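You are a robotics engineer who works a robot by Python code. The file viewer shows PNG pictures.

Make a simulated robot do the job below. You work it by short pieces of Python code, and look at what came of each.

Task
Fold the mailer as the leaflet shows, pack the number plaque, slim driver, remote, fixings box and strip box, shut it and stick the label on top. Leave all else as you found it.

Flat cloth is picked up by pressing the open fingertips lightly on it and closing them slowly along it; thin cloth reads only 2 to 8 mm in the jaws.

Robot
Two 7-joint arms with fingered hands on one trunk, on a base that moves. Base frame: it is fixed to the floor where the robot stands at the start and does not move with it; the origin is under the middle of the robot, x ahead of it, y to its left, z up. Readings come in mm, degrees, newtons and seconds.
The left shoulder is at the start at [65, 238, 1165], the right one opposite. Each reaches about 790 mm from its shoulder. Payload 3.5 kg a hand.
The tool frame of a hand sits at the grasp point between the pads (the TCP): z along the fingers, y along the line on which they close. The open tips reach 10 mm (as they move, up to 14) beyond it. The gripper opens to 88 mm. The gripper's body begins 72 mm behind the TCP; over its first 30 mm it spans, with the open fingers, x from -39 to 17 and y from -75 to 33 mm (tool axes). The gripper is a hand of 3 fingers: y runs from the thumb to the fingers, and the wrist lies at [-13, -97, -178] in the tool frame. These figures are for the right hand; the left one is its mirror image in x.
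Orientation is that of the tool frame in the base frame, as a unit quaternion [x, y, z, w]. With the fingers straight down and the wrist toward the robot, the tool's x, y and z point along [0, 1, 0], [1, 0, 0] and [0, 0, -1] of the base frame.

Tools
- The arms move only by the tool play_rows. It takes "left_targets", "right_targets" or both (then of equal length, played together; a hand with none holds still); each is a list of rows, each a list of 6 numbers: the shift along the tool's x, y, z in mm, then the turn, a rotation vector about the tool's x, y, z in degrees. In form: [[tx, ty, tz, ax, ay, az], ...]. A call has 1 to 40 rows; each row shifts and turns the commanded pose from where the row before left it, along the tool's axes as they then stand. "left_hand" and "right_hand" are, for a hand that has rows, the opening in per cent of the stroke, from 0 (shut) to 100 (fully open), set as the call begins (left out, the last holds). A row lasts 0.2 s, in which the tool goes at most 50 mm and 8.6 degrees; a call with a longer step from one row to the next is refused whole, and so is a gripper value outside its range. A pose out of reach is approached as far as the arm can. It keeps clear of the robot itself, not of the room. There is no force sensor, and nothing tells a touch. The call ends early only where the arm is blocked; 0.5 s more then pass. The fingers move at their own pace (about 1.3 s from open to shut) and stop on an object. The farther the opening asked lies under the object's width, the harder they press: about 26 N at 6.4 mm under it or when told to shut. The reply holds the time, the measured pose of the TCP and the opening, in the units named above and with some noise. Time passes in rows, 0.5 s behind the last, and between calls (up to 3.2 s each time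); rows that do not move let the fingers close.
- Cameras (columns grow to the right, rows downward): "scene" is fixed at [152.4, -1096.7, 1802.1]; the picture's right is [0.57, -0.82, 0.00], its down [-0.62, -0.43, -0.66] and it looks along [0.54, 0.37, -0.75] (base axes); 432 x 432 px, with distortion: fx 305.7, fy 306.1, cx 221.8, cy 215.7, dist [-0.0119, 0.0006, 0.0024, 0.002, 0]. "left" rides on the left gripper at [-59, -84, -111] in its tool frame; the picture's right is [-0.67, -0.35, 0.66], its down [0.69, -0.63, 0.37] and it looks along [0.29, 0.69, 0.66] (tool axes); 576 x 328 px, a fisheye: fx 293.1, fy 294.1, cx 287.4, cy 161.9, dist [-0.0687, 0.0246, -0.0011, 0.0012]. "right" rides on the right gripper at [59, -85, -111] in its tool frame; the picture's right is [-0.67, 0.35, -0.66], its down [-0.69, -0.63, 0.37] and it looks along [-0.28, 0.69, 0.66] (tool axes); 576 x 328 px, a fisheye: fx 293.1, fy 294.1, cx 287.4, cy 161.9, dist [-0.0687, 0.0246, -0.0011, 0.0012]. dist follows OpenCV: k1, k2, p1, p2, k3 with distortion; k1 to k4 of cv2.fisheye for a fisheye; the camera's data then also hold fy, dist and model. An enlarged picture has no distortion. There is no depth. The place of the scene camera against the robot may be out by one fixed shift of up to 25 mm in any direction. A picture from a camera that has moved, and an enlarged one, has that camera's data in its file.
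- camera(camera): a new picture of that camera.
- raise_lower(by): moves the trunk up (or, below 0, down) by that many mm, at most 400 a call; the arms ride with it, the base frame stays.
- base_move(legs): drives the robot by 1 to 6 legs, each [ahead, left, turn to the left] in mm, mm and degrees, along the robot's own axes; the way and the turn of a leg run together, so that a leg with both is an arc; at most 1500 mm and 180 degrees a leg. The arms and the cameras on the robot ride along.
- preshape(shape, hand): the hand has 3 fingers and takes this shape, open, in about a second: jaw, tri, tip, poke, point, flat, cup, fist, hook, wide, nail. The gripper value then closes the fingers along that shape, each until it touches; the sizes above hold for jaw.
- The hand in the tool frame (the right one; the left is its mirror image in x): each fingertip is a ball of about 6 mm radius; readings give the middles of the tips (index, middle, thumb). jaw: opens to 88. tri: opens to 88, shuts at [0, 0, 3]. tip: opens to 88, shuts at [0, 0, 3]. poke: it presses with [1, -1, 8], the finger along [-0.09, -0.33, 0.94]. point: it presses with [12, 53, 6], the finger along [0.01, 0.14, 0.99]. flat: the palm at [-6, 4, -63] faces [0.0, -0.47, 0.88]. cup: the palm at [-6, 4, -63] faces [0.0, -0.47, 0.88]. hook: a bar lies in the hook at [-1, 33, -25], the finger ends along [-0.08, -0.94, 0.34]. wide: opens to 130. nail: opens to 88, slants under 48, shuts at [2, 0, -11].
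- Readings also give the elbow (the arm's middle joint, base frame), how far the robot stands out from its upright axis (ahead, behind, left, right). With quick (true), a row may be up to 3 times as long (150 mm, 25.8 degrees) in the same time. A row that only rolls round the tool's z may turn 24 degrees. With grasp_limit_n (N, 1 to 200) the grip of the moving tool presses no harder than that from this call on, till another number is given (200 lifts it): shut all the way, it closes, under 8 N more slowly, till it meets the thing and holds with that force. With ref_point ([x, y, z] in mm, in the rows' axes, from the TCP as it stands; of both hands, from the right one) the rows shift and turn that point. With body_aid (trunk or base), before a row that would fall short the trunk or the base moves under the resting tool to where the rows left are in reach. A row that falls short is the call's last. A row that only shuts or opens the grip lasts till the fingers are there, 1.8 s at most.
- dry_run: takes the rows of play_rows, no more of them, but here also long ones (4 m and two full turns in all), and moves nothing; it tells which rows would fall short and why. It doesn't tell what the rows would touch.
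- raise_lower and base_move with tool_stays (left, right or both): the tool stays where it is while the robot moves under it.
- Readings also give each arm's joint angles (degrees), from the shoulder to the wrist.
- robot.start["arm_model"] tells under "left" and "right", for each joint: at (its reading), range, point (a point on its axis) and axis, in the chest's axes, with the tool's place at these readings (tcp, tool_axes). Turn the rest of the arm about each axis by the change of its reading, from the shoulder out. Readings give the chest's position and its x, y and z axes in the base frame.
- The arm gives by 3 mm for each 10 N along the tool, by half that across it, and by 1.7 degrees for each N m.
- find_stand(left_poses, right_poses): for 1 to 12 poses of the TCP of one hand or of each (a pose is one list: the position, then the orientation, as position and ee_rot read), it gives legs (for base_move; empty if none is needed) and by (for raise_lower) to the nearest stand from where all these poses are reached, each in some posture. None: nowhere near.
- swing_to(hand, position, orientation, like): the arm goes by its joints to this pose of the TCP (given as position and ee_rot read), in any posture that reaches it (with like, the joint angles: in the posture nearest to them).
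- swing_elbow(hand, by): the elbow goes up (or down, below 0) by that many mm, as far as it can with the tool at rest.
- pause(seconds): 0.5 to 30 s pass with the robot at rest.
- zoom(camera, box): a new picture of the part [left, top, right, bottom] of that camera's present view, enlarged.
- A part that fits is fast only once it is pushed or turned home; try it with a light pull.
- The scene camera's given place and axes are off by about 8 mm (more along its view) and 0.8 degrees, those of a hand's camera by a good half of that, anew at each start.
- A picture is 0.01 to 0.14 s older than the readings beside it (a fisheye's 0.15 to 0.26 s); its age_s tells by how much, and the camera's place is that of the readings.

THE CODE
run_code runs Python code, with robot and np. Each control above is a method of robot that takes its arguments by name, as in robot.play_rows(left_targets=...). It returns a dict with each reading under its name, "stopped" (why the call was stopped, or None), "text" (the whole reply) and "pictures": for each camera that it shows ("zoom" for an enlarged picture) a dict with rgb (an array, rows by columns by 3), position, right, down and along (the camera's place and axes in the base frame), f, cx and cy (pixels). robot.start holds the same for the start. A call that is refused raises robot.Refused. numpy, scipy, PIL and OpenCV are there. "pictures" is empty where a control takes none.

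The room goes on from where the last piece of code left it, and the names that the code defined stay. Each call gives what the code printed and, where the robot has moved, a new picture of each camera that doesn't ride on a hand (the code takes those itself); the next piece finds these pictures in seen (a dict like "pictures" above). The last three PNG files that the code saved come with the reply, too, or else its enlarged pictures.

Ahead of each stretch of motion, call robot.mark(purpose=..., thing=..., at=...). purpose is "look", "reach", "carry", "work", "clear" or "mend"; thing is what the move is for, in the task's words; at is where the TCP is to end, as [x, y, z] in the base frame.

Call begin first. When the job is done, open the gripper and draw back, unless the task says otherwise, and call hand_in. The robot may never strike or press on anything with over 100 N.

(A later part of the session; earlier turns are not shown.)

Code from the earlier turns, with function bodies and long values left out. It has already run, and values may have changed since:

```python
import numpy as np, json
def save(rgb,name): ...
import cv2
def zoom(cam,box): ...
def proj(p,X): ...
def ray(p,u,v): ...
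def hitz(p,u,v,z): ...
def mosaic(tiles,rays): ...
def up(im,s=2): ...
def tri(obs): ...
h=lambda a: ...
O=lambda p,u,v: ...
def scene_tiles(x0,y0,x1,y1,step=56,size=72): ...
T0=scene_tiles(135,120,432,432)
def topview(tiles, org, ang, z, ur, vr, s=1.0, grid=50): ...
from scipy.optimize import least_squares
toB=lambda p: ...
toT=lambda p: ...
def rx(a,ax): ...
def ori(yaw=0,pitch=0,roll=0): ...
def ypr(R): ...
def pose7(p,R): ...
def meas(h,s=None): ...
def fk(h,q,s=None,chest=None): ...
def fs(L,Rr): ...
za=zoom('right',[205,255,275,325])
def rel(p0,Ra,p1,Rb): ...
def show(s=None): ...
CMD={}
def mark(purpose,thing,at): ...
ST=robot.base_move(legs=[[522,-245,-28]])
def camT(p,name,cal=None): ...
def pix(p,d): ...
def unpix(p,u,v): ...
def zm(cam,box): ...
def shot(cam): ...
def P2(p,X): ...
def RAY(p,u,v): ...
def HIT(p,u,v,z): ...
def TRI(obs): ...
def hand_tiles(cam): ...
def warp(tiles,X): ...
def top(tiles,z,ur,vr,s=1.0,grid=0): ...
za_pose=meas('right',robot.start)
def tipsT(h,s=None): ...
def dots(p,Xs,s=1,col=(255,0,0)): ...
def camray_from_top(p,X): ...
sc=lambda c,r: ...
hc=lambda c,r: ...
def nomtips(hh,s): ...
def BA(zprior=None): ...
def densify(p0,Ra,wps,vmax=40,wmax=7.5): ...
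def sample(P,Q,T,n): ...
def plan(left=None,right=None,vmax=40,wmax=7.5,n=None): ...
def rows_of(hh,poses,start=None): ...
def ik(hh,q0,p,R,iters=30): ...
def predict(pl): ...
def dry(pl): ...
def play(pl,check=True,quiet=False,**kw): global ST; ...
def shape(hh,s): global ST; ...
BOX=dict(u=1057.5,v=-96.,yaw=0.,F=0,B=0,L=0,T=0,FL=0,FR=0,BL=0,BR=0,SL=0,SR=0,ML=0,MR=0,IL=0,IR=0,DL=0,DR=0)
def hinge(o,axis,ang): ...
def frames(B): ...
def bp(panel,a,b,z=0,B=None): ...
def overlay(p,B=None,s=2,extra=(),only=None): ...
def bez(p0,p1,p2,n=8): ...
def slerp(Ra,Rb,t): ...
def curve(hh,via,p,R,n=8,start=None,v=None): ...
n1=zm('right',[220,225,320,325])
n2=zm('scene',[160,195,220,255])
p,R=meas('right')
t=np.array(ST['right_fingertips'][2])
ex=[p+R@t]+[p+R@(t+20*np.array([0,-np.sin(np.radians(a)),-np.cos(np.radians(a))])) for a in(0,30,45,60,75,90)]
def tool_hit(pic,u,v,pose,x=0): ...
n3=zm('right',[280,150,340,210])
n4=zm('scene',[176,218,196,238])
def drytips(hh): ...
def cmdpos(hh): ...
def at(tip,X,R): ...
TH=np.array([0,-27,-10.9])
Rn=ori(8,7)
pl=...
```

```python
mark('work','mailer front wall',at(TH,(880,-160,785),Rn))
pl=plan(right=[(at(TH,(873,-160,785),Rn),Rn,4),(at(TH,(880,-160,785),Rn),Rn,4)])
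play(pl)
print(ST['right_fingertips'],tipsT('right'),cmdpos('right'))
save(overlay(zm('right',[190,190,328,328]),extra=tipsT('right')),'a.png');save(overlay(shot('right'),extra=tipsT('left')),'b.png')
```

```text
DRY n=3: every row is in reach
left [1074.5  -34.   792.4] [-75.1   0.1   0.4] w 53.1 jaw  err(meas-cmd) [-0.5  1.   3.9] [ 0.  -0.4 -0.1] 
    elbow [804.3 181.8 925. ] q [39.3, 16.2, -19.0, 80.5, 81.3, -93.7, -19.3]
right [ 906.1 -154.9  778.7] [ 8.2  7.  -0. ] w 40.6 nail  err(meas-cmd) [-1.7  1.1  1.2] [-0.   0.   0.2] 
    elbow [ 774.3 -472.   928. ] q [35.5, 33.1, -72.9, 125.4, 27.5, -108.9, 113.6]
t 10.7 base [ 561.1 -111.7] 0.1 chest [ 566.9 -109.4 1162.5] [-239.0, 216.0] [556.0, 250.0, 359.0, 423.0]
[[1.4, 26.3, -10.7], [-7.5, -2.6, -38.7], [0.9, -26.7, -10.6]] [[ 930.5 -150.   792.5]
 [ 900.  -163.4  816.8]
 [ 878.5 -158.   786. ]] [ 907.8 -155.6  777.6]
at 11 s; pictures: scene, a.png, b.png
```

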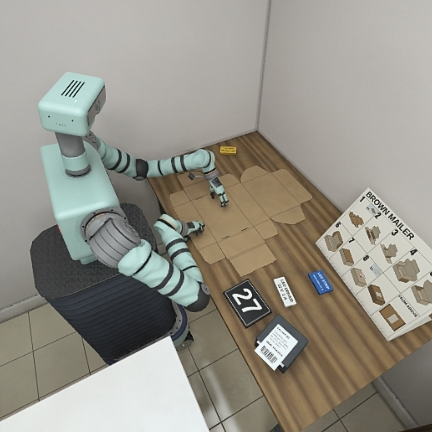

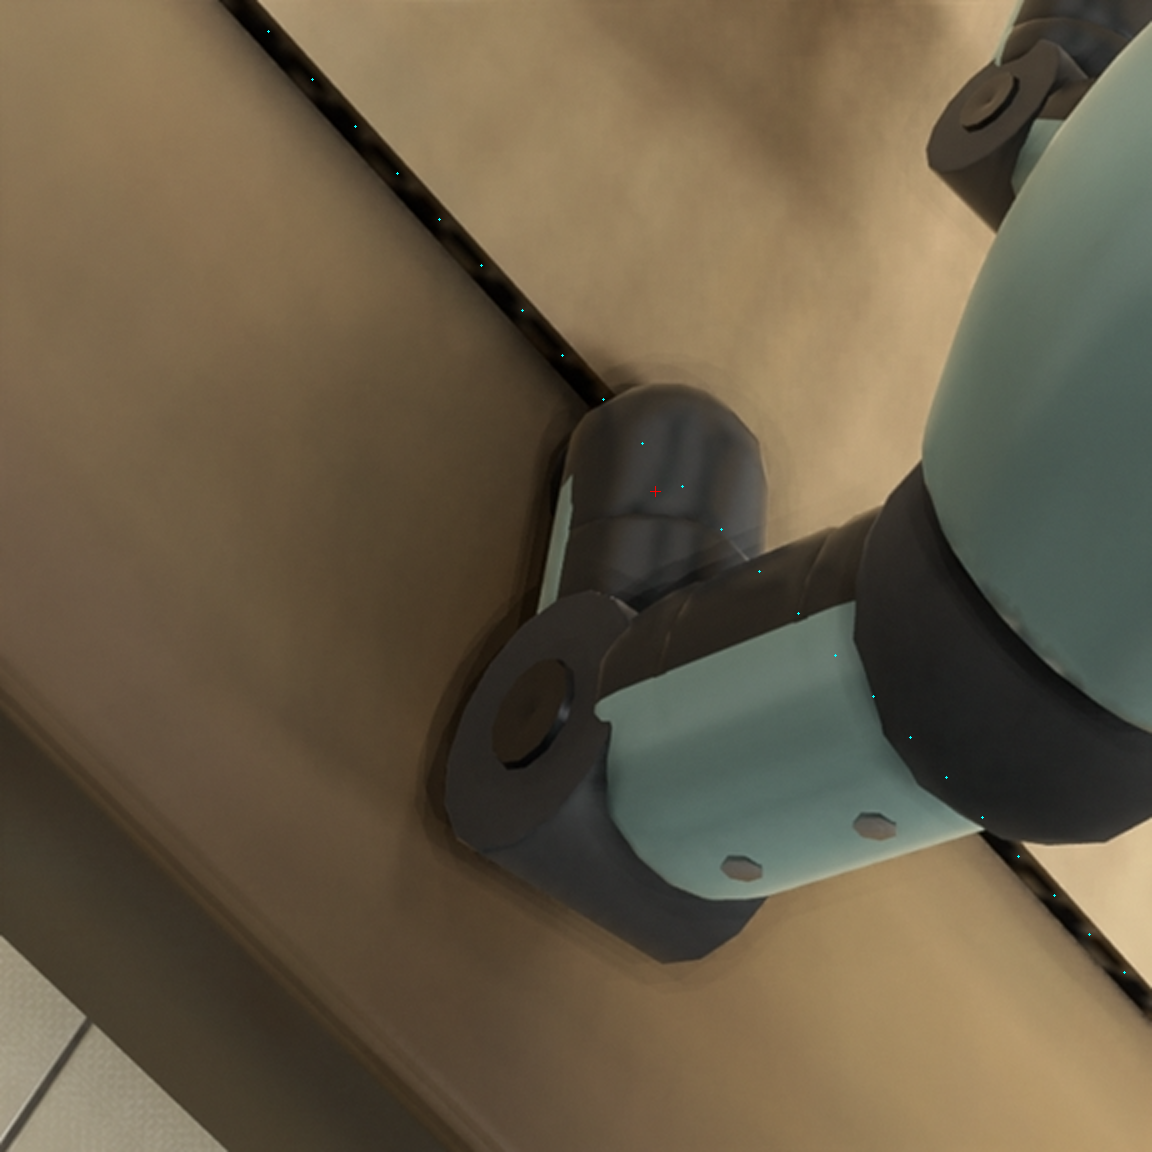

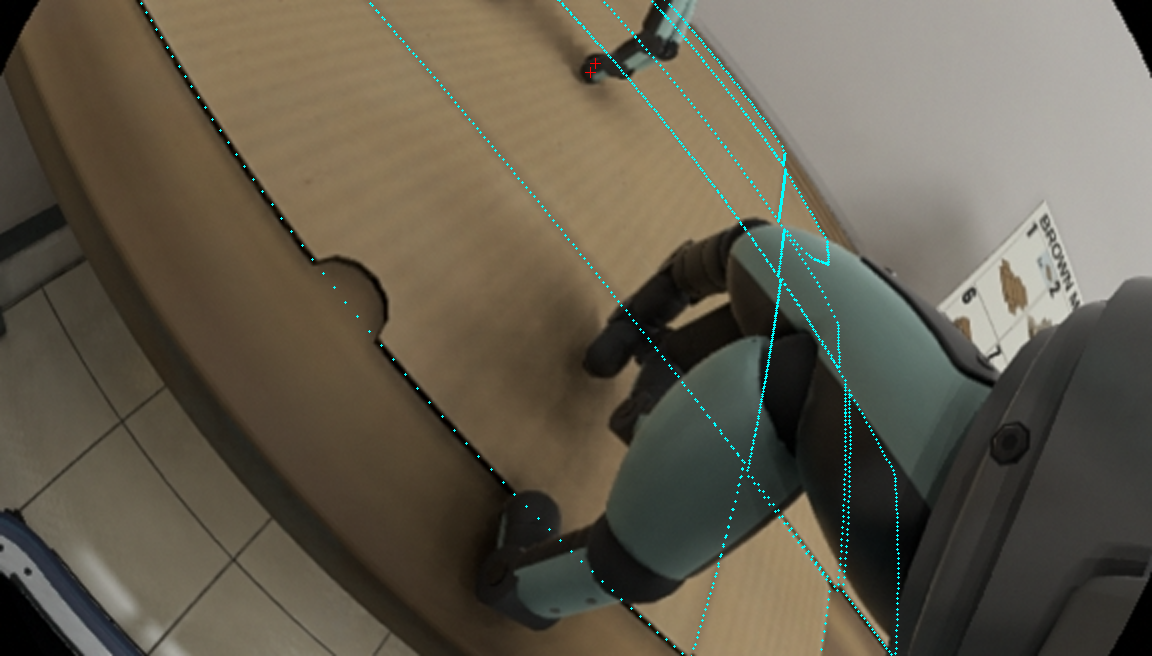

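```python
ZT=780.0
def fpt(phi,pre=3.5,off=(-4.5,4.0)):
    a=np.radians(phi);return (971-(88-pre)*np.cos(a)+off[0],-160,781.5+(88-pre)*np.sin(a)+off[1])
pl=plan(right=[(at(TH,(882,-160,785),Rn),Rn,2)]+[(at(TH,fpt(ph),Rn),Rn,5) for ph in range(3,22,3)])
mark('work','mailer front wall',pl['right'][-1][0])
play(pl)
print(ST['right_fingertips'],tipsT('right'))
save(overlay(zm('right',[190,190,328,328]),extra=tipsT('right')),'a.png');save(overlay(shot('right'),extra=tipsT('left')),'b.png')
```

```text
DRY n=8: every row is in reach
left [1075.2  -33.9  792.4] [-75.    0.4   0.3] w 53.1 jaw  err(meas-cmd) [0.2 1.1 3.9] [-0.3 -0.4  0. ] 
    elbow [800.5 182.  924.4] q [39.1, 16.2, -18.9, 80.7, 81.3, -93.7, -19.2]
right [ 915.9 -155.   808.2] [ 8.1  7.1 -0.1] w 40.0 nail  err(meas-cmd) [ 0.4  1.1 -0.1] [-0.1 -0.1  0.1] 
    elbow [ 775.6 -466.8  930.3] q [35.7, 32.4, -68.0, 128.9, 32.9, -114.3, 111.9]
t 12.7 base [ 561.2 -111.8] 0.2 chest [ 568.9 -109.3 1162.6] [-239.0, 216.0] [556.0, 250.0, 360.0, 422.0]
[[1.4, 26.3, -10.7], [-7.5, -2.6, -38.7], [-0.3, -25.7, -11.0]] [[ 940.2 -150.1  822.1]
 [ 909.6 -163.4  846.3]
 [ 889.3 -159.   815.9]]
at 13 s; pictures: scene, a.png, b.png
```

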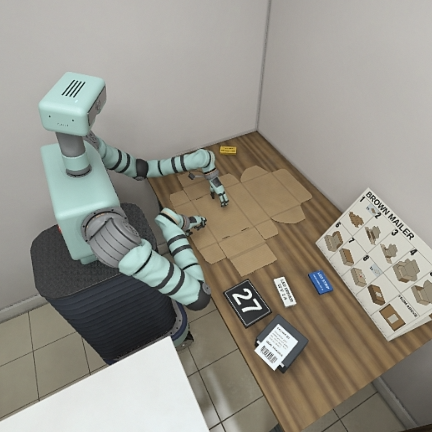

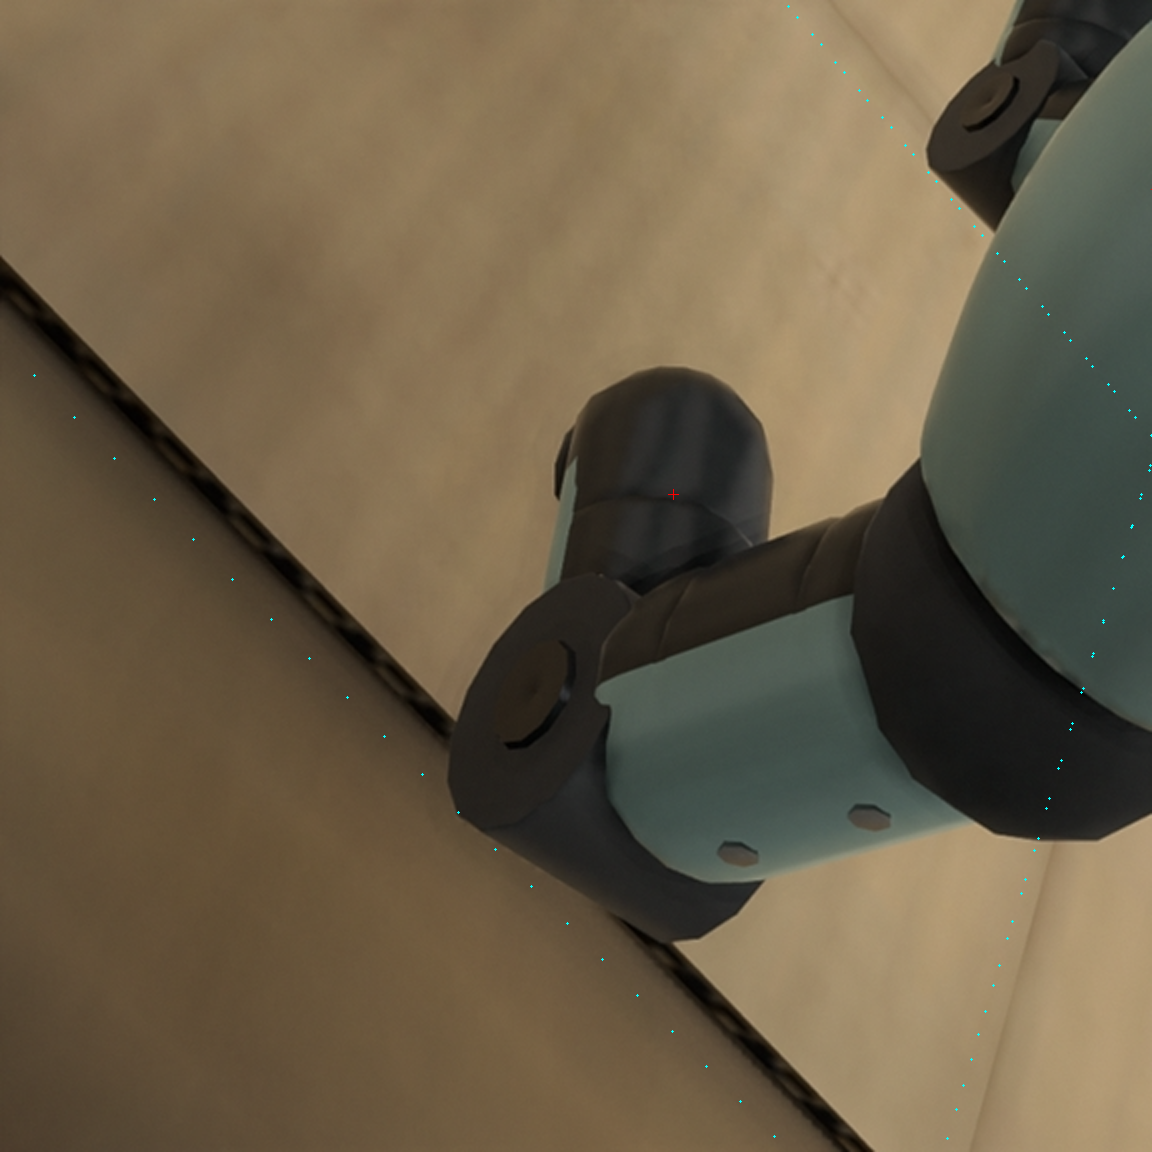

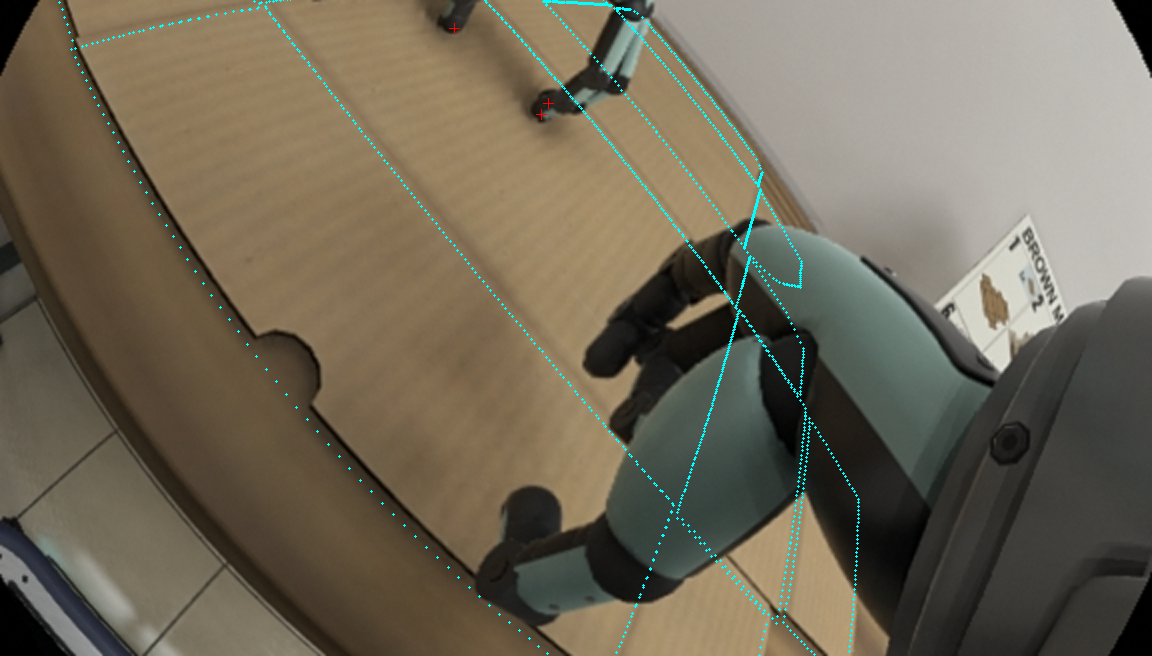

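```python
BOX0=dict(BOX)
def patch(tiles,B,panel,a,b,r,s=2,zt=None):
    g=np.arange(-r*s,r*s+1)/s;Bb,Aa=np.meshgrid(b-g,a-g);M=frames(B)[panel]
    X=np.stack([Aa,Bb,np.full_like(Aa,1.5),np.ones_like(Aa)],-1)@M.T;X=X[...,:3]
    if zt: X[...,2]=zt
    return cv2.cvtColor(warp(tiles,X),cv2.COLOR_RGB2GRAY).astype(np.float32)
FEAT=[('base',46,127),('base',-46,127),('base',46,-127),('base',-46,-127),('IR',81,-314),('IR',-81,-314),('IL',81,314),('IL',-81,314),('SR',88,-215),('SL',88,215),('DR',310,-201),('DL',310,201),('L',345,-122),('L',345,122)]
def fitflat(tiles,feats=FEAT,apply=True,thr=0.7):
    A=[];Bq=[]
    for k,a,b in feats:
        ref=patch(T0,BOX0,k,a,b,22,zt=783.8);cur=patch(tiles,BOX,k,a,b,36)
        m=cv2.matchTemplate(cur,ref,cv2.TM_CCOEFF_NORMED);_,mx,_,(c,r)=cv2.minMaxLoc(m)
        if mx>thr: A.append([a,b]);Bq.append(bp(k,a-(r-28)/2,b-(c-28)/2)[:2])
    A=np.array(A,float);Bq=np.array(Bq)
    if len(A)<2: print('few',A,Bq);return
    f=lambda x:(A@rx(x[2],'z')[:2,:2].T+x[:2]-Bq).ravel()
    s=least_squares(f,[BOX['u'],BOX['v'],BOX['yaw']],loss='soft_l1');print('fit',np.round(s.x,2).tolist(),'n',len(A),'max res',np.abs(s.fun).max().round(1))
    if apply: BOX.update(u=s.x[0],v=s.x[1],yaw=s.x[2])
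def SC(x0=150,y0=140,x1=330,y1=300):
    T=scene_tiles(x0,y0,x1,y1)
    for t in T:t['name']='scene'
    return T
fitflat(SC())
for yaw,pitch in((40,20),(25,20),(55,25)):
    Ra=ori(yaw,pitch)
    pl=plan(left=[((1012,-35,788.5),ori(-76))],right=[(at(TH,(812,-181,815),Ra),Ra),(at(TH,(808,-181,768),Ra),Ra),(at(TH,(832,-181,768),Ra),Ra)])
    predict(pl);dry(pl)
save(up(zoom('scene',[90,170,230,310])['rgb']),'a.png')
```

```text
fit [1059.24, -95.59, 0.34] n 11 max res 0.4
left pred q [ 29.9  18.1 -21.6  95.5  80.5 -96.6 -12.5] elbow [757.4 200.4 902. ] vrange 182.0 200.0 zmin 902.0 err 0.001
right pred q [ 40.7  50.6 -93.8 130.1 -11.2 -66.7 102.3] elbow [ 773.5 -541.5  989.8] vrange -548.0 -489.0 zmin 946.0 err 0.0
DRY n=7: every row is in reach
left pred q [ 29.9  18.1 -21.6  95.5  80.5 -96.6 -12.5] elbow [757.3 200.4 902. ] vrange 184.0 200.0 zmin 902.0 err 0.001
right pred q [ 36.4  45.1 -91.9 130.2  -5.7 -87.3 113.1] elbow [ 760.8 -523.1  961.4] vrange -526.0 -490.0 zmin 941.0 err 0.0
DRY n=5: every row is in reach
left pred q [ 30.   18.1 -21.6  95.4  80.5 -96.6 -12.5] elbow [757.4 200.4 902. ] vrange 182.0 200.0 zmin 902.0 err 0.0
right pred q [ 42.1  55.5 -94.3 127.2 -27.1 -43.1  97.5] elbow [ 772.4 -558.6 1010.3] vrange -568.0 -489.0 zmin 948.0 err 0.0
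DRY n=9: every row is in reach
at 13 s; pictures: scene, a.png
```

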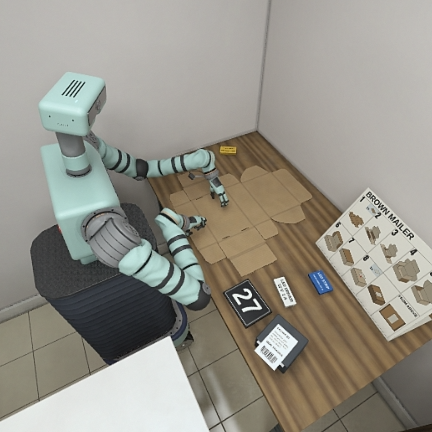

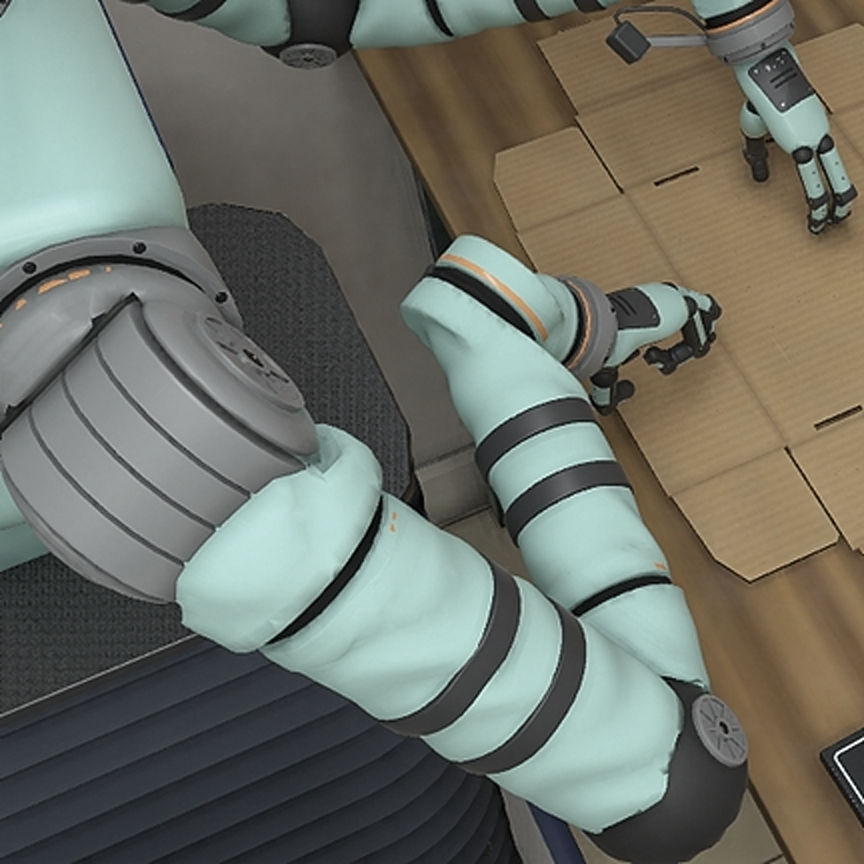

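```python
Ra=ori(30,20)
pl=plan(left=[((1009,-35,788.5),ori(-75.3),11)],right=curve('right',(830,-175,815),at(TH,(803,-181,792),Ra),Ra))
mark('work','mailer',(1009,-35,788.5))
play(pl)
BOX['u']-=66
fitflat(SC(140,150,310,310))
save(overlay(shot('right'),extra=tipsT('right')),'b.png')
```

```text
DRY n=6: every row is in reach
left [1009.3  -36.3  792.8] [-75.3   0.4   0.3] w 52.7 jaw  err(meas-cmd) [ 0.3 -1.3  4.3] [-0.3 -0.4 -0. ] 
    elbow [754.2 203.2 900.9] q [29.4, 19.2, -22.0, 98.3, 80.5, -96.4, -10.4]
right [ 827.7 -166.3  791. ] [30.  20.1 -0.3] w 40.0 nail  err(meas-cmd) [-0.5  0.2  0. ] [-0.2 -0.2 -0.1] 
    elbow [ 763.9 -531.5  964.1] q [37.1, 46.6, -95.6, 138.0, -5.7, -90.9, 110.4]
t 14.4 base [ 561.2 -111.8] 0.1 chest [ 569.6 -107.9 1161.2] [-239.0, 216.0] [489.0, 250.0, 383.0, 492.0]
fit [979.21, -96.2, 0.36] n 3 max res 2.9
at 14 s; pictures: scene, b.png
```

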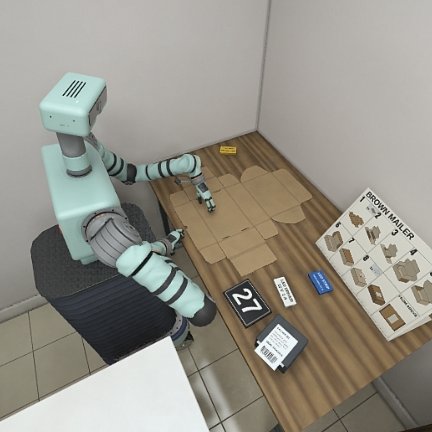

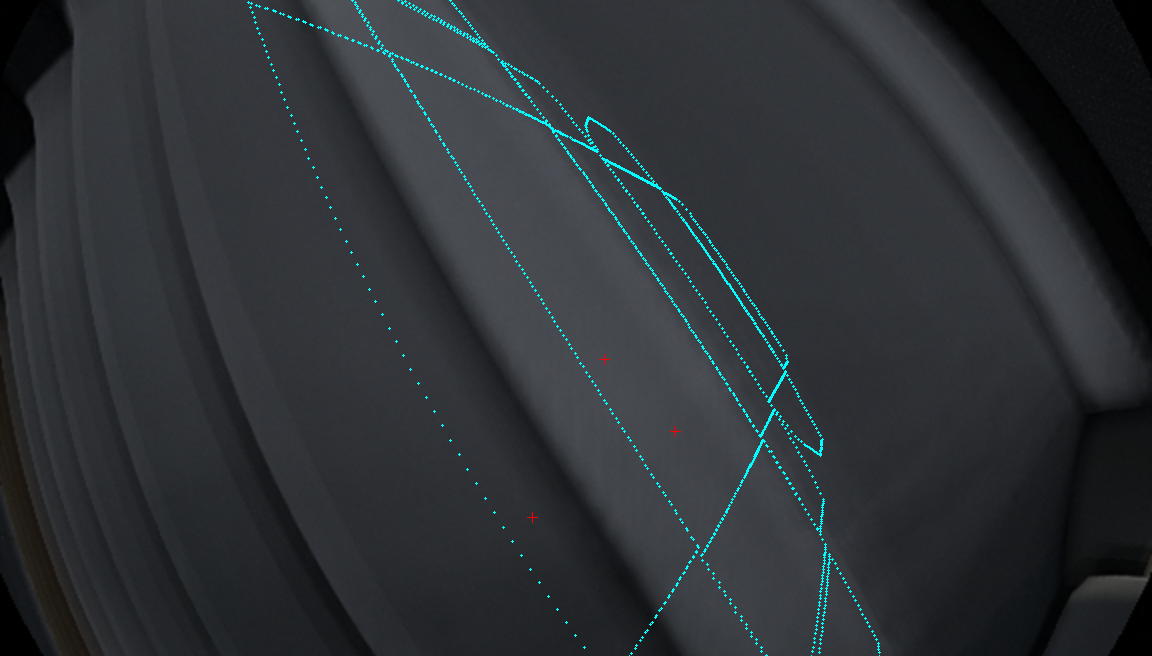

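```python
BOX.update(u=1059.2,v=-95.6,yaw=0.34)
Ts=SC(140,150,310,310);fitflat(Ts)
save(overlay(zm('scene',[140,150,310,320]),extra=np.vstack([tipsT('left'),tipsT('right')])),'a.png')
save(overlay(shot('left'),extra=tipsT('left')),'b.png')
save(up(zm('scene',[20,170,220,370])['rgb']),'c.png')
print(ST['left_fingertips'],camT(shot('right'),'right')[0])
```

```text
fit [1059.24, -95.59, 0.34] n 12 max res 0.5
[[-5.9, 31.4, 2.8], [9.6, 31.6, 2.9], [0.5, -32.1, 3.1]] [ 696.2 -174.4  871.8]
at 14 s; pictures: a.png, b.png, c.png
```

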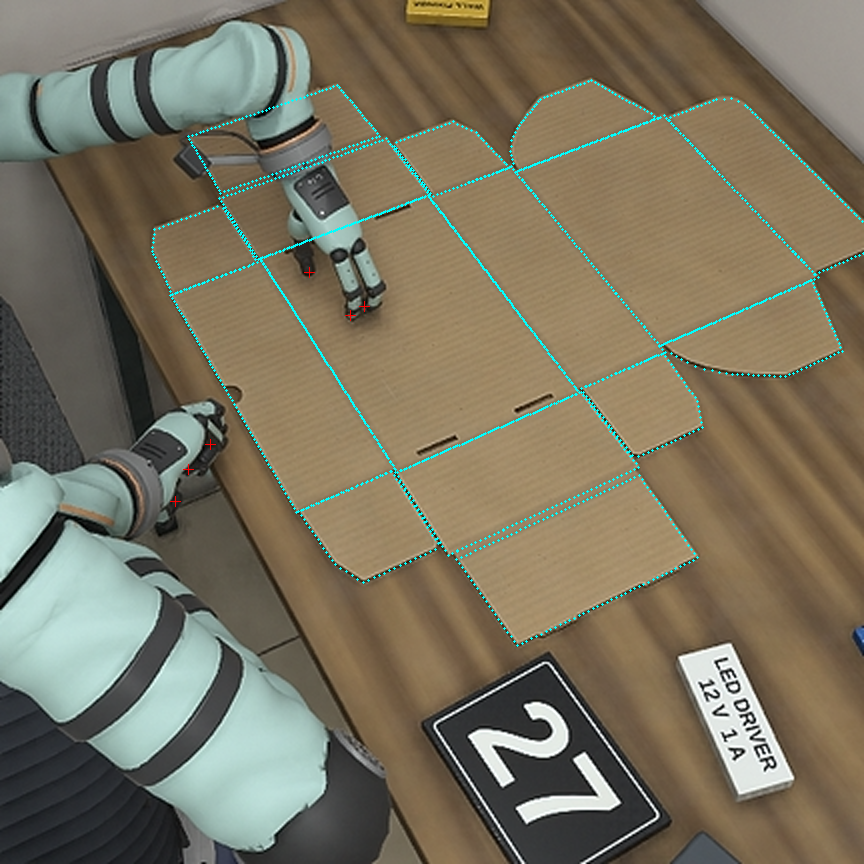

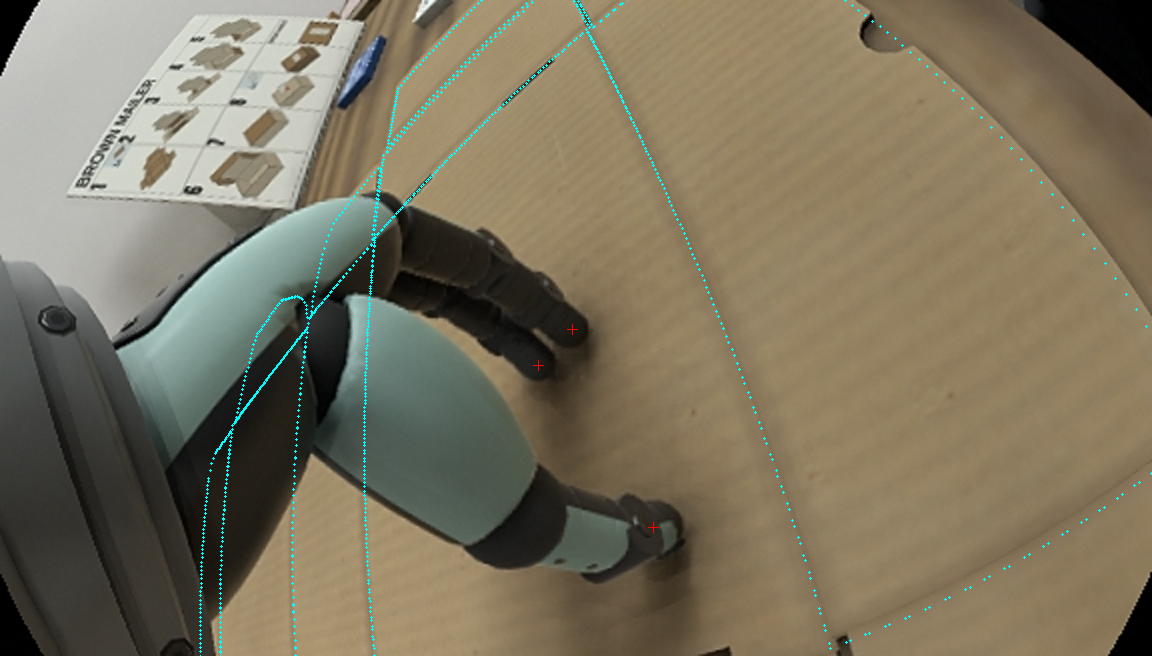

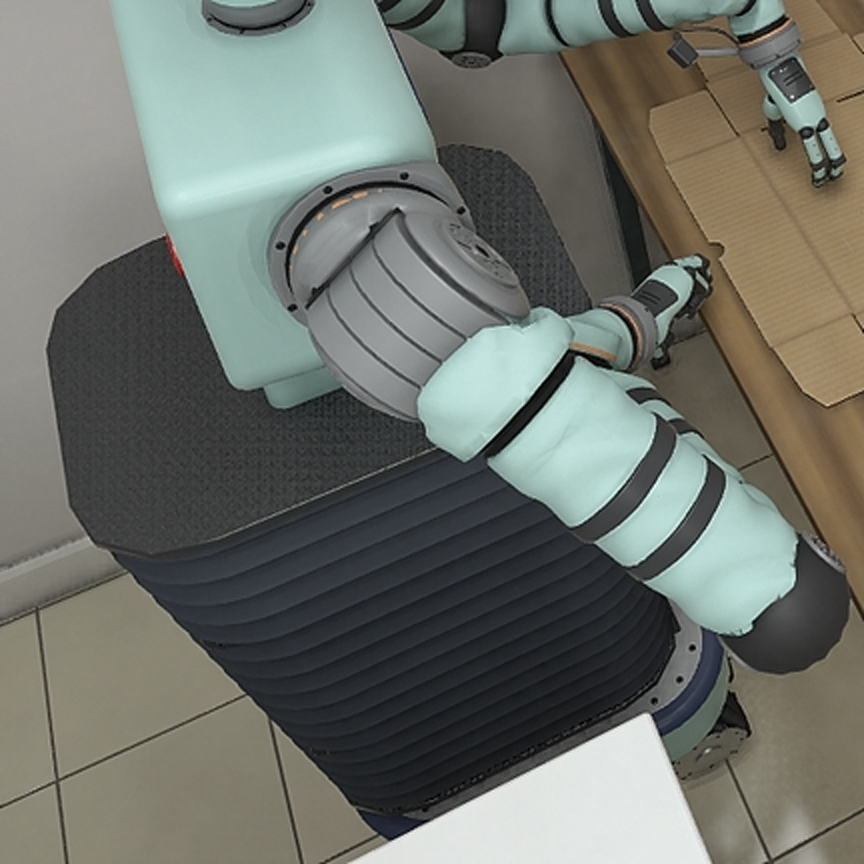

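```python
Rh=ori(-80,0,10)
pl=plan(left=[((1015,-35,800),slerp(CMD['left'][1],Rh,0.2),15),((1066,-40,800),Rh,25),((1072,-40,794),Rh,10),((1072,-40,787),Rh,5)])
mark('mend','mailer',(1072,-40,787))
play(pl,left_hand=100)
print(ST['left_fingertips'],tipsT('left'))
save(up(zm('scene',[185,160,245,220])['rgb']),'a.png')
```

```text
DRY n=6: every row is in reach
left [1072.6  -38.7  789.2] [-80.1   0.6  10.3] w 79.2 jaw  err(meas-cmd) [0.6 1.3 2.2] [-0.5 -0.4 -0.1] 
    elbow [785.5 186.9 914.5] q [35.6, 16.3, -20.7, 86.7, 74.8, -88.5, -27.4]
right [ 827.7 -165.9  791.1] [30.  20.  -0.3] w 40.0 nail  err(meas-cmd) [-0.5  0.5  0.1] [-0.2 -0.1 -0.1] 
    elbow [ 763.3 -532.6  967.2] q [37.2, 46.7, -95.6, 137.8, -5.7, -90.5, 110.5]
t 16.1 base [ 561.1 -111.7] 0.2 chest [ 567.7 -108.4 1162. ] [-239.0, 216.0] [539.0, 250.0, 363.0, 492.0]
[[-4.5, 49.4, 1.8], [9.9, 50.0, 3.6], [0.6, -50.1, 0.9]] [[1077.1  -88.1  787.1]
 [1091.5  -86.1  787.9]
 [1064.7   10.8  787.9]]
at 16 s; pictures: scene, a.png
```

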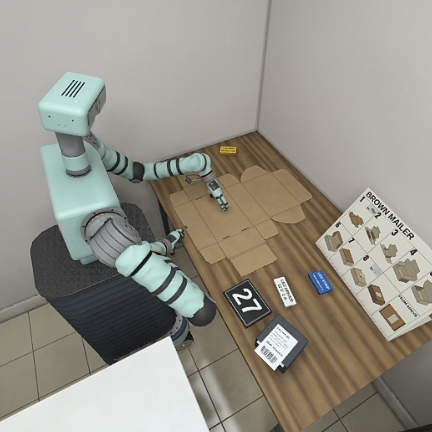

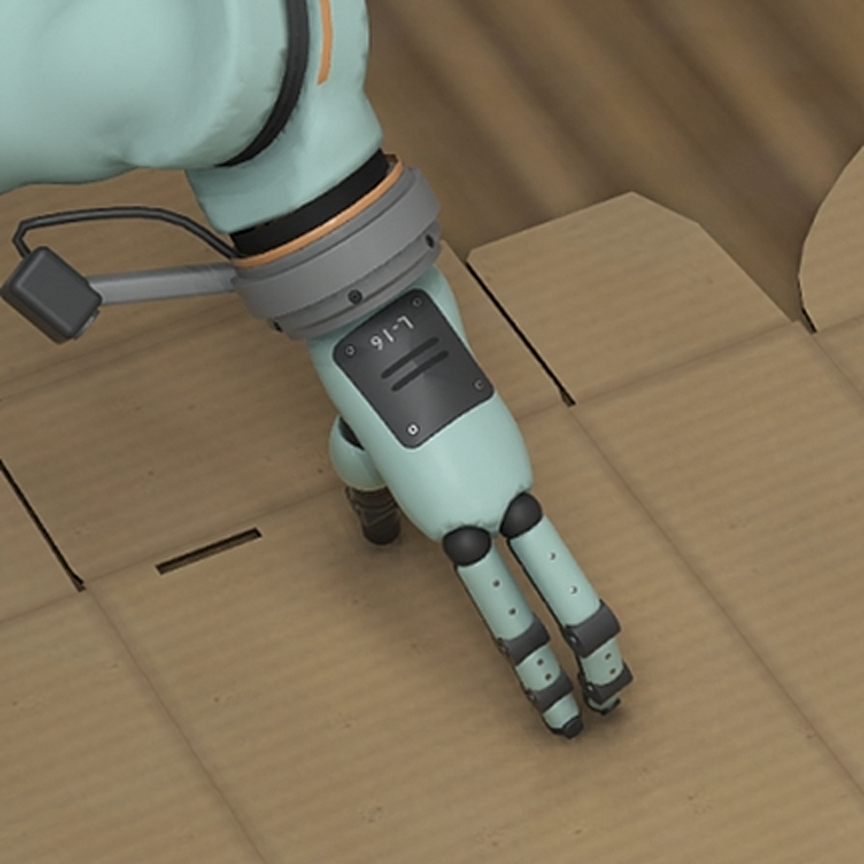

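```python
ZT=778.8
def resync(hh):
    CMD[hh]=(cmdpos(hh),CMD[hh][1])
mark('work','mailer',(1006,-40,787))
ST=robot.base_move(legs=[[-66,0,0]],tool_stays='right')
print(ST['text'][:200])
print(cmdpos('left'),cmdpos('right'))
for hh in CMD: resync(hh)
show()
BOX['u']-=66
Ts=SC(140,150,310,310);fitflat(Ts)
save(overlay(zm('scene',[140,150,310,320]),extra=np.vstack([tipsT('left'),tipsT('right')])),'a.png')
save(overlay(shot('right'),extra=tipsT('right')),'b.png')
```

```text
clock: 18.9
left_position: [869.9, -508.4, 790.6]
left_ee_rot: [0.984, -0.153, 0.088, 0.019]
left_gripper_width: 74.3
left_shape: jaw
left_fingertips: [[-4.4, 40.9, 4.6], [8.5, 48.4, 4.5], [-2.0, -45.
[1008.2  -40.9  791.5] [ 828.3 -166.4  791.4]
left [1006.8  -40.5  790.6] [-79.7   0.6  10.3] w 74.3 jaw  err(meas-cmd) [-1.4  0.4 -0.6] [-0.5 -0.4  0.3] 
    elbow [720.2 184.9 914.8] q [35.6, 16.2, -20.7, 86.8, 74.7, -88.5, -27.0]
right [ 828.2 -166.5  790.8] [29.9 19.9 -0.2] w 40.0 nail  err(meas-cmd) [-0.1 -0.1 -0.6] [-0.2  0.  -0.1] 
    elbow [ 732.3 -527.9  997.7] q [46.2, 48.6, -92.0, 131.8, 0.5, -80.7, 110.4]
t 18.9 base [ 496.2 -105.9] 0.1 chest [ 502.6 -108.9 1162.9] [-239.0, 215.0] [539.0, 262.0, 362.0, 490.0]
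fit [977.77, -96.82, 0.72] n 2 max res 1.3
at 20 s; pictures: scene, a.png, b.png
```

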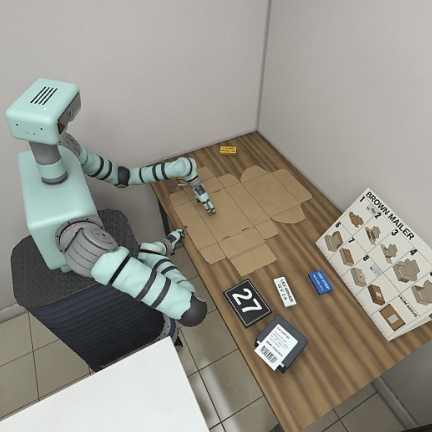

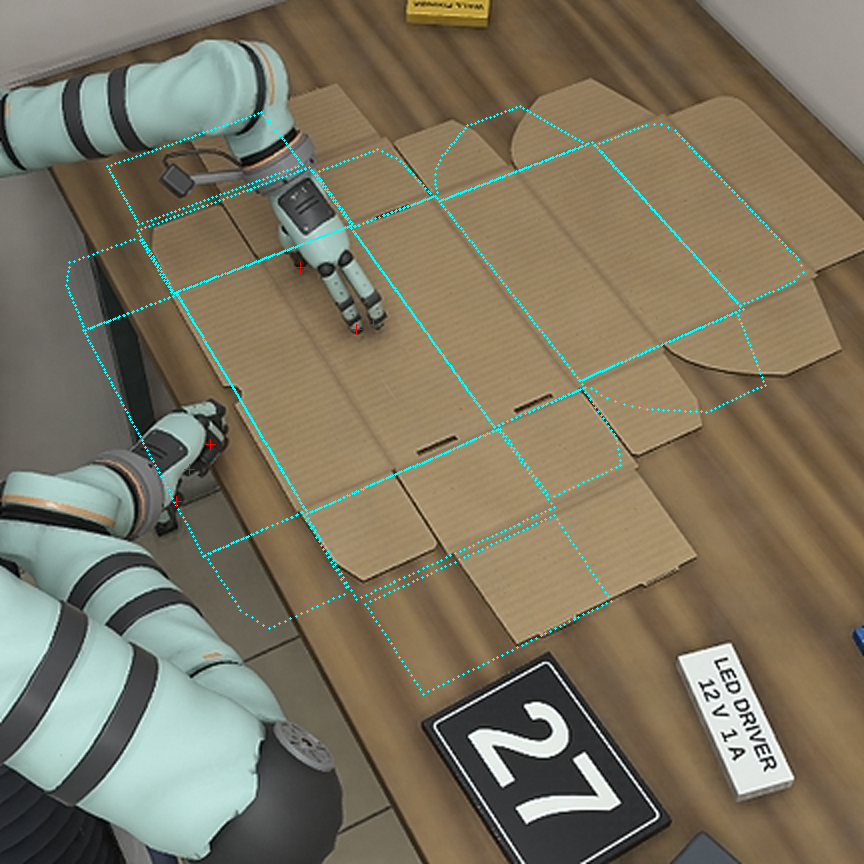

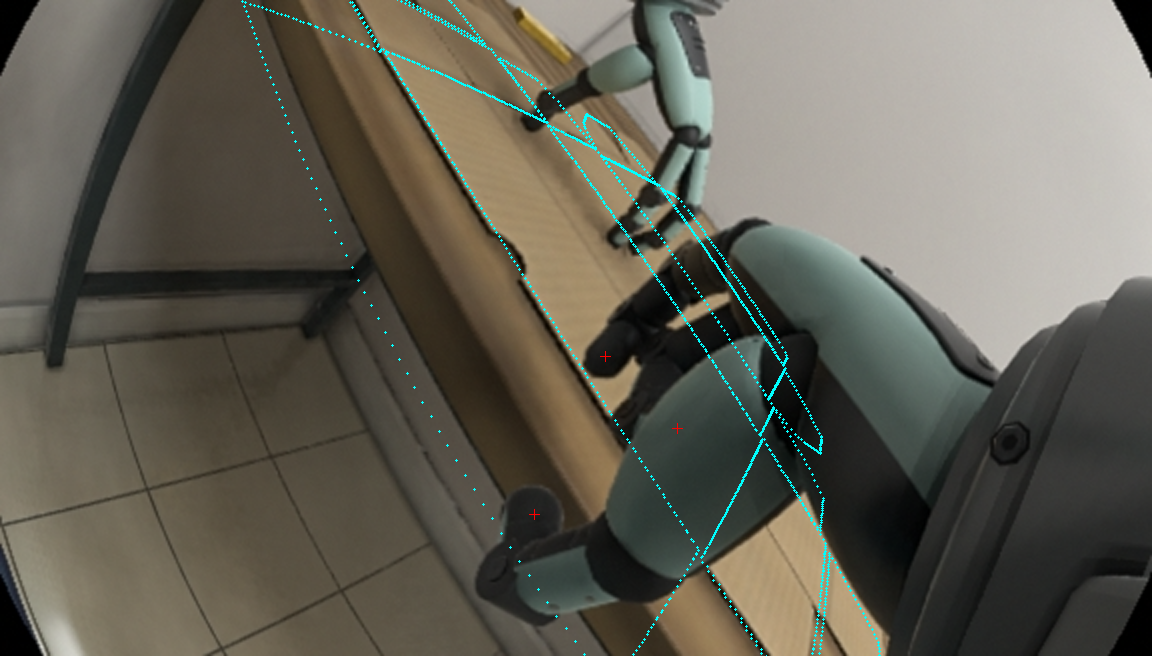

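```python
print(ST['text'])
BOX.update(u=1059.2,v=-95.6,yaw=0.34);fitflat(Ts)
save(overlay(shot('left'),extra=tipsT('left')),'a.png')
save(dots(zm('right',[250,20,370,140]),tipsT('left'),2),'b.png')
print(tipsT('left'),drytips('left'))
```

```text
clock: 18.9
left_position: [869.9, -508.4, 790.6]
left_ee_rot: [0.984, -0.153, 0.088, 0.019]
left_gripper_width: 74.3
left_shape: jaw
left_fingertips: [[-4.4, 40.9, 4.6], [8.5, 48.4, 4.5], [-2.0, -45.6, 0.9]]
left_joint angles: [35.6, 16.2, -20.7, 86.8, 74.7, -88.5, -27.0]
left_elbow: [722.7, -174.8, 914.8]
right_position: [653.1, -535.8, 790.8]
right_ee_rot: [0.685, 0.708, 0.123, 0.121]
right_gripper_width: 40.0
right_shape: nail
right_fingertips: [[1.4, 26.3, -10.7], [-7.5, -2.6, -38.7], [0.3, -26.2, -10.9]]
right_joint angles: [46.2, 48.6, -92.0, 131.8, 0.5, -80.7, 110.4]
right_elbow: [398.7, -809.9, 997.7]
trunk travel left (down, up): [-239.0, 215.0]
robot x, y, heading: [388.4, -326.4, -27.9]
stands out: [539.0, 262.0, 362.0, 490.0]
chest position: [392.6, -332.1, 1162.9]
chest axes: [[0.878, -0.462, -0.125], [0.4657, 0.8849, 0.0003], [0.1104, -0.0585, 0.9922]]
fit [1059.57, -94.6, 0.34] n 12 max res 0.5
[[1010.6  -81.4  785.7]
 [1024.4  -86.5  788.2]
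 [ 996.9    4.   788.9]] [[1009.5  -81.6  786. ]
 [1026.7  -88.4  789. ]
 [ 999.2    8.   789. ]]
at 20 s; pictures: scene, a.png, b.png
```

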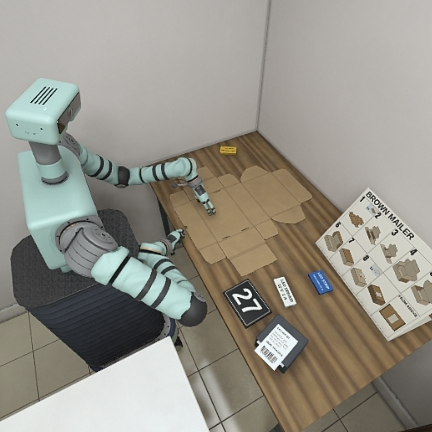

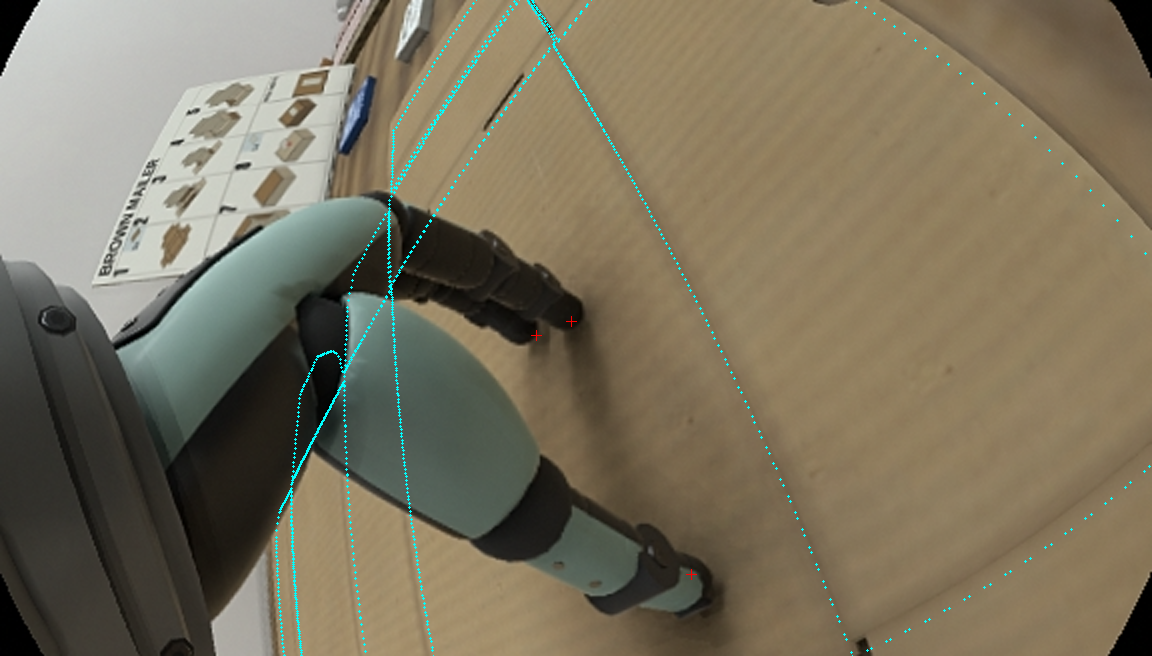

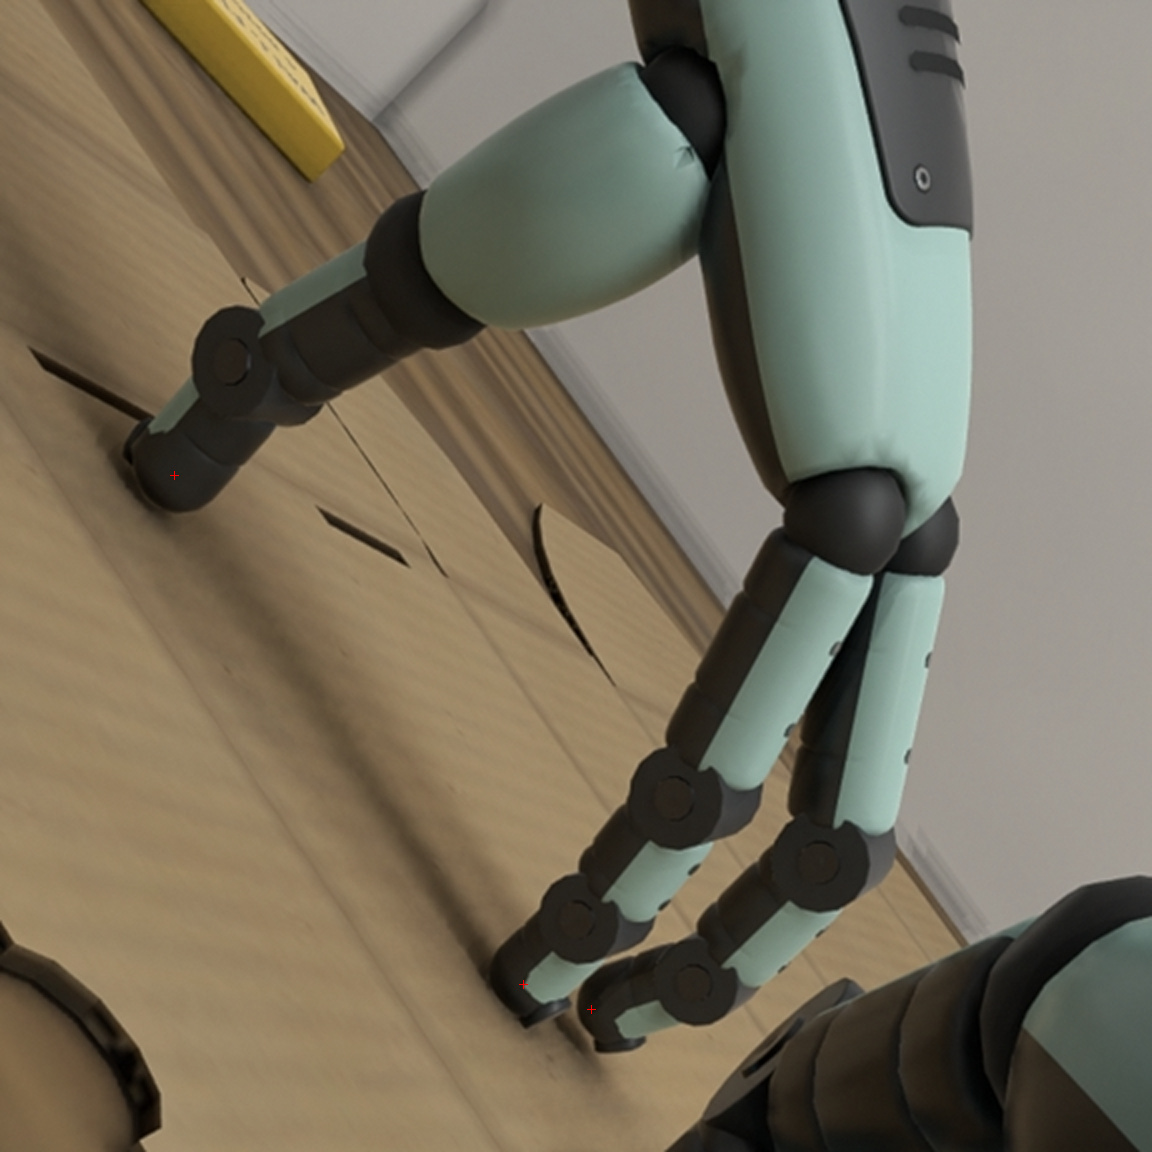

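```python
p0=CMD['left'][0].copy()
pl=plan(left=[((p0[0],p0[1],785.5),Rh,3),((p0[0]-15,p0[1],785.5),Rh,5)])
mark('work','mailer',(p0[0]-15,p0[1],785.5))
play(pl)
print(ST['left_fingertips'],tipsT('left'),cmdpos('left'))
BOX['u']-=7
fitflat(SC(140,150,310,310))
```

```text
DRY n=5: every row is in reach
left [995.  -41.6 790.7] [-79.7   1.5  10.5] w 80.4 jaw  err(meas-cmd) [ 1.8 -0.7  5.2] [-1.4 -0.7  0.3] 
    elbow [707.7 190.  910.4] q [33.1, 16.7, -21.1, 90.5, 74.1, -88.0, -26.0]
right [ 828.3 -166.4  790.8] [29.9 19.9 -0.2] w 40.0 nail  err(meas-cmd) [-0.  -0.  -0.6] [-0.2  0.  -0.1] 
    elbow [ 732.3 -527.9  997.7] q [46.2, 48.6, -92.0, 131.8, 0.5, -80.7, 110.4]
t 21.1 base [ 496.3 -105.9] 0.1 chest [ 502.7 -108.8 1162.9] [-239.0, 215.0] [528.0, 262.0, 367.0, 490.0]
[[-2.1, 43.5, 3.2], [9.8, 50.7, 3.5], [0.8, -50.4, 0.7]] [[1001.3  -84.7  788.3]
 [1014.1  -89.6  790.4]
 [ 986.9    8.2  788.8]] [993.  -40.3 784.9]
fit [1058.58, -94.83, 0.46] n 12 max res 1.1
at 21 s; pictures: scene, 221_zoom.png, 222_zoom.png, 223_zoom.png
```

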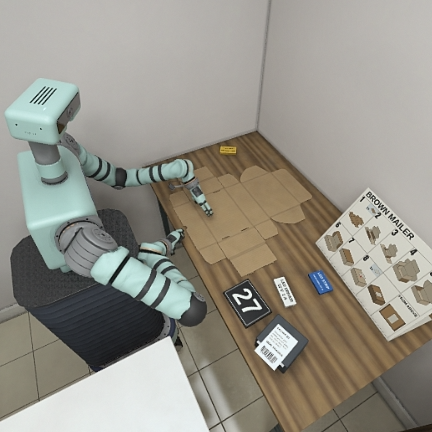

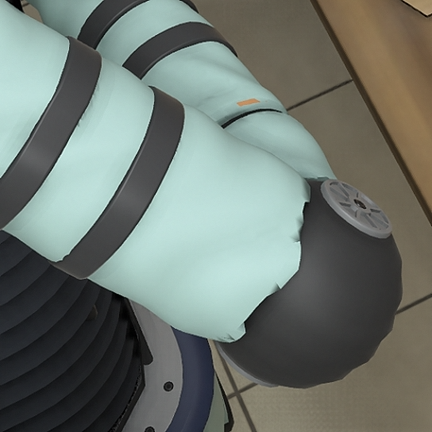

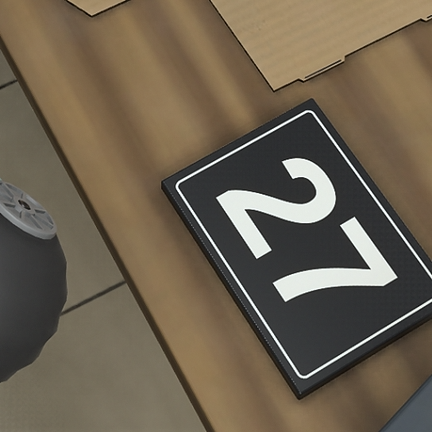

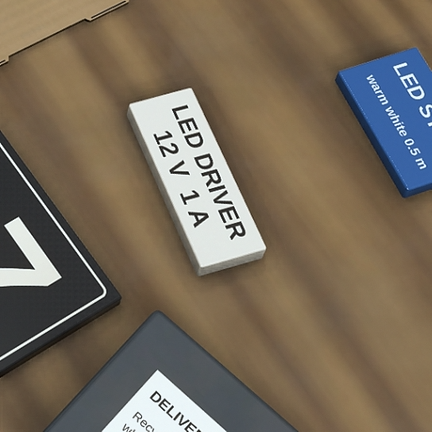

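```python
mark('reach','mailer front wall',(870,-215,792))
shape('right','point')
PT=np.array(ST['right_fingertips'][0]);print(PT)
Rp=ori(85,8,0)
for roll in(-15,15):
    R_=ori(85,8,roll);print(roll,R_[:,2],[ (R_@(np.array(t)-PT)).round() for t in ST['right_fingertips']])
Rp=ori(85,8,-12) if ori(85,8,-12)[0,2]>0.1 else ori(85,8,12)
Rh=ori(-80,-1,5)
pl=plan(left=[((1000,-40,800),slerp(CMD['left'][1],Rh,0.2),12),((1058,-30,800),Rh,25),((1064,-30,794),Rh,8),((1064,-30,785.5),Rh,4)],
        right=curve('right',(850,-205,812),at(PT,(868,-165,795),Rp),Rp)+[(at(PT,(872,-165,785),Rp),Rp,5)])
predict(pl);dry(pl)
```

```text
right point [[11.0, 53.4, -1.1], [-7.6, -6.0, -44.7], [16.4, 28.0, -23.2]] 0.0
[11.  53.4 -1.1]
-15 [ 0.3  0.1 -1. ] [array([0., 0., 0.]), array([  1., -66.,  38.]), array([-13., -27.,  16.])]
15 [-0.2  0.2 -1. ] [array([0., 0., 0.]), array([ 24., -66.,  29.]), array([ -2., -28.,  19.])]
left pred q [ 48.9  14.1 -18.3  61.7  80.4 -87.6 -36. ] elbow [775.  160.2 958.7] vrange 160.0 188.0 zmin 914.0 err 0.0
right pred q [  79.5   59.4 -114.9  114.8  -16.5   -9.9   75.7] elbow [ 795.2 -532.7 1144.7] vrange -554.0 -533.0 zmin 1031.0 err 0.0
DRY n=10: every row is in reach
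at 23 s; pictures: scene
```

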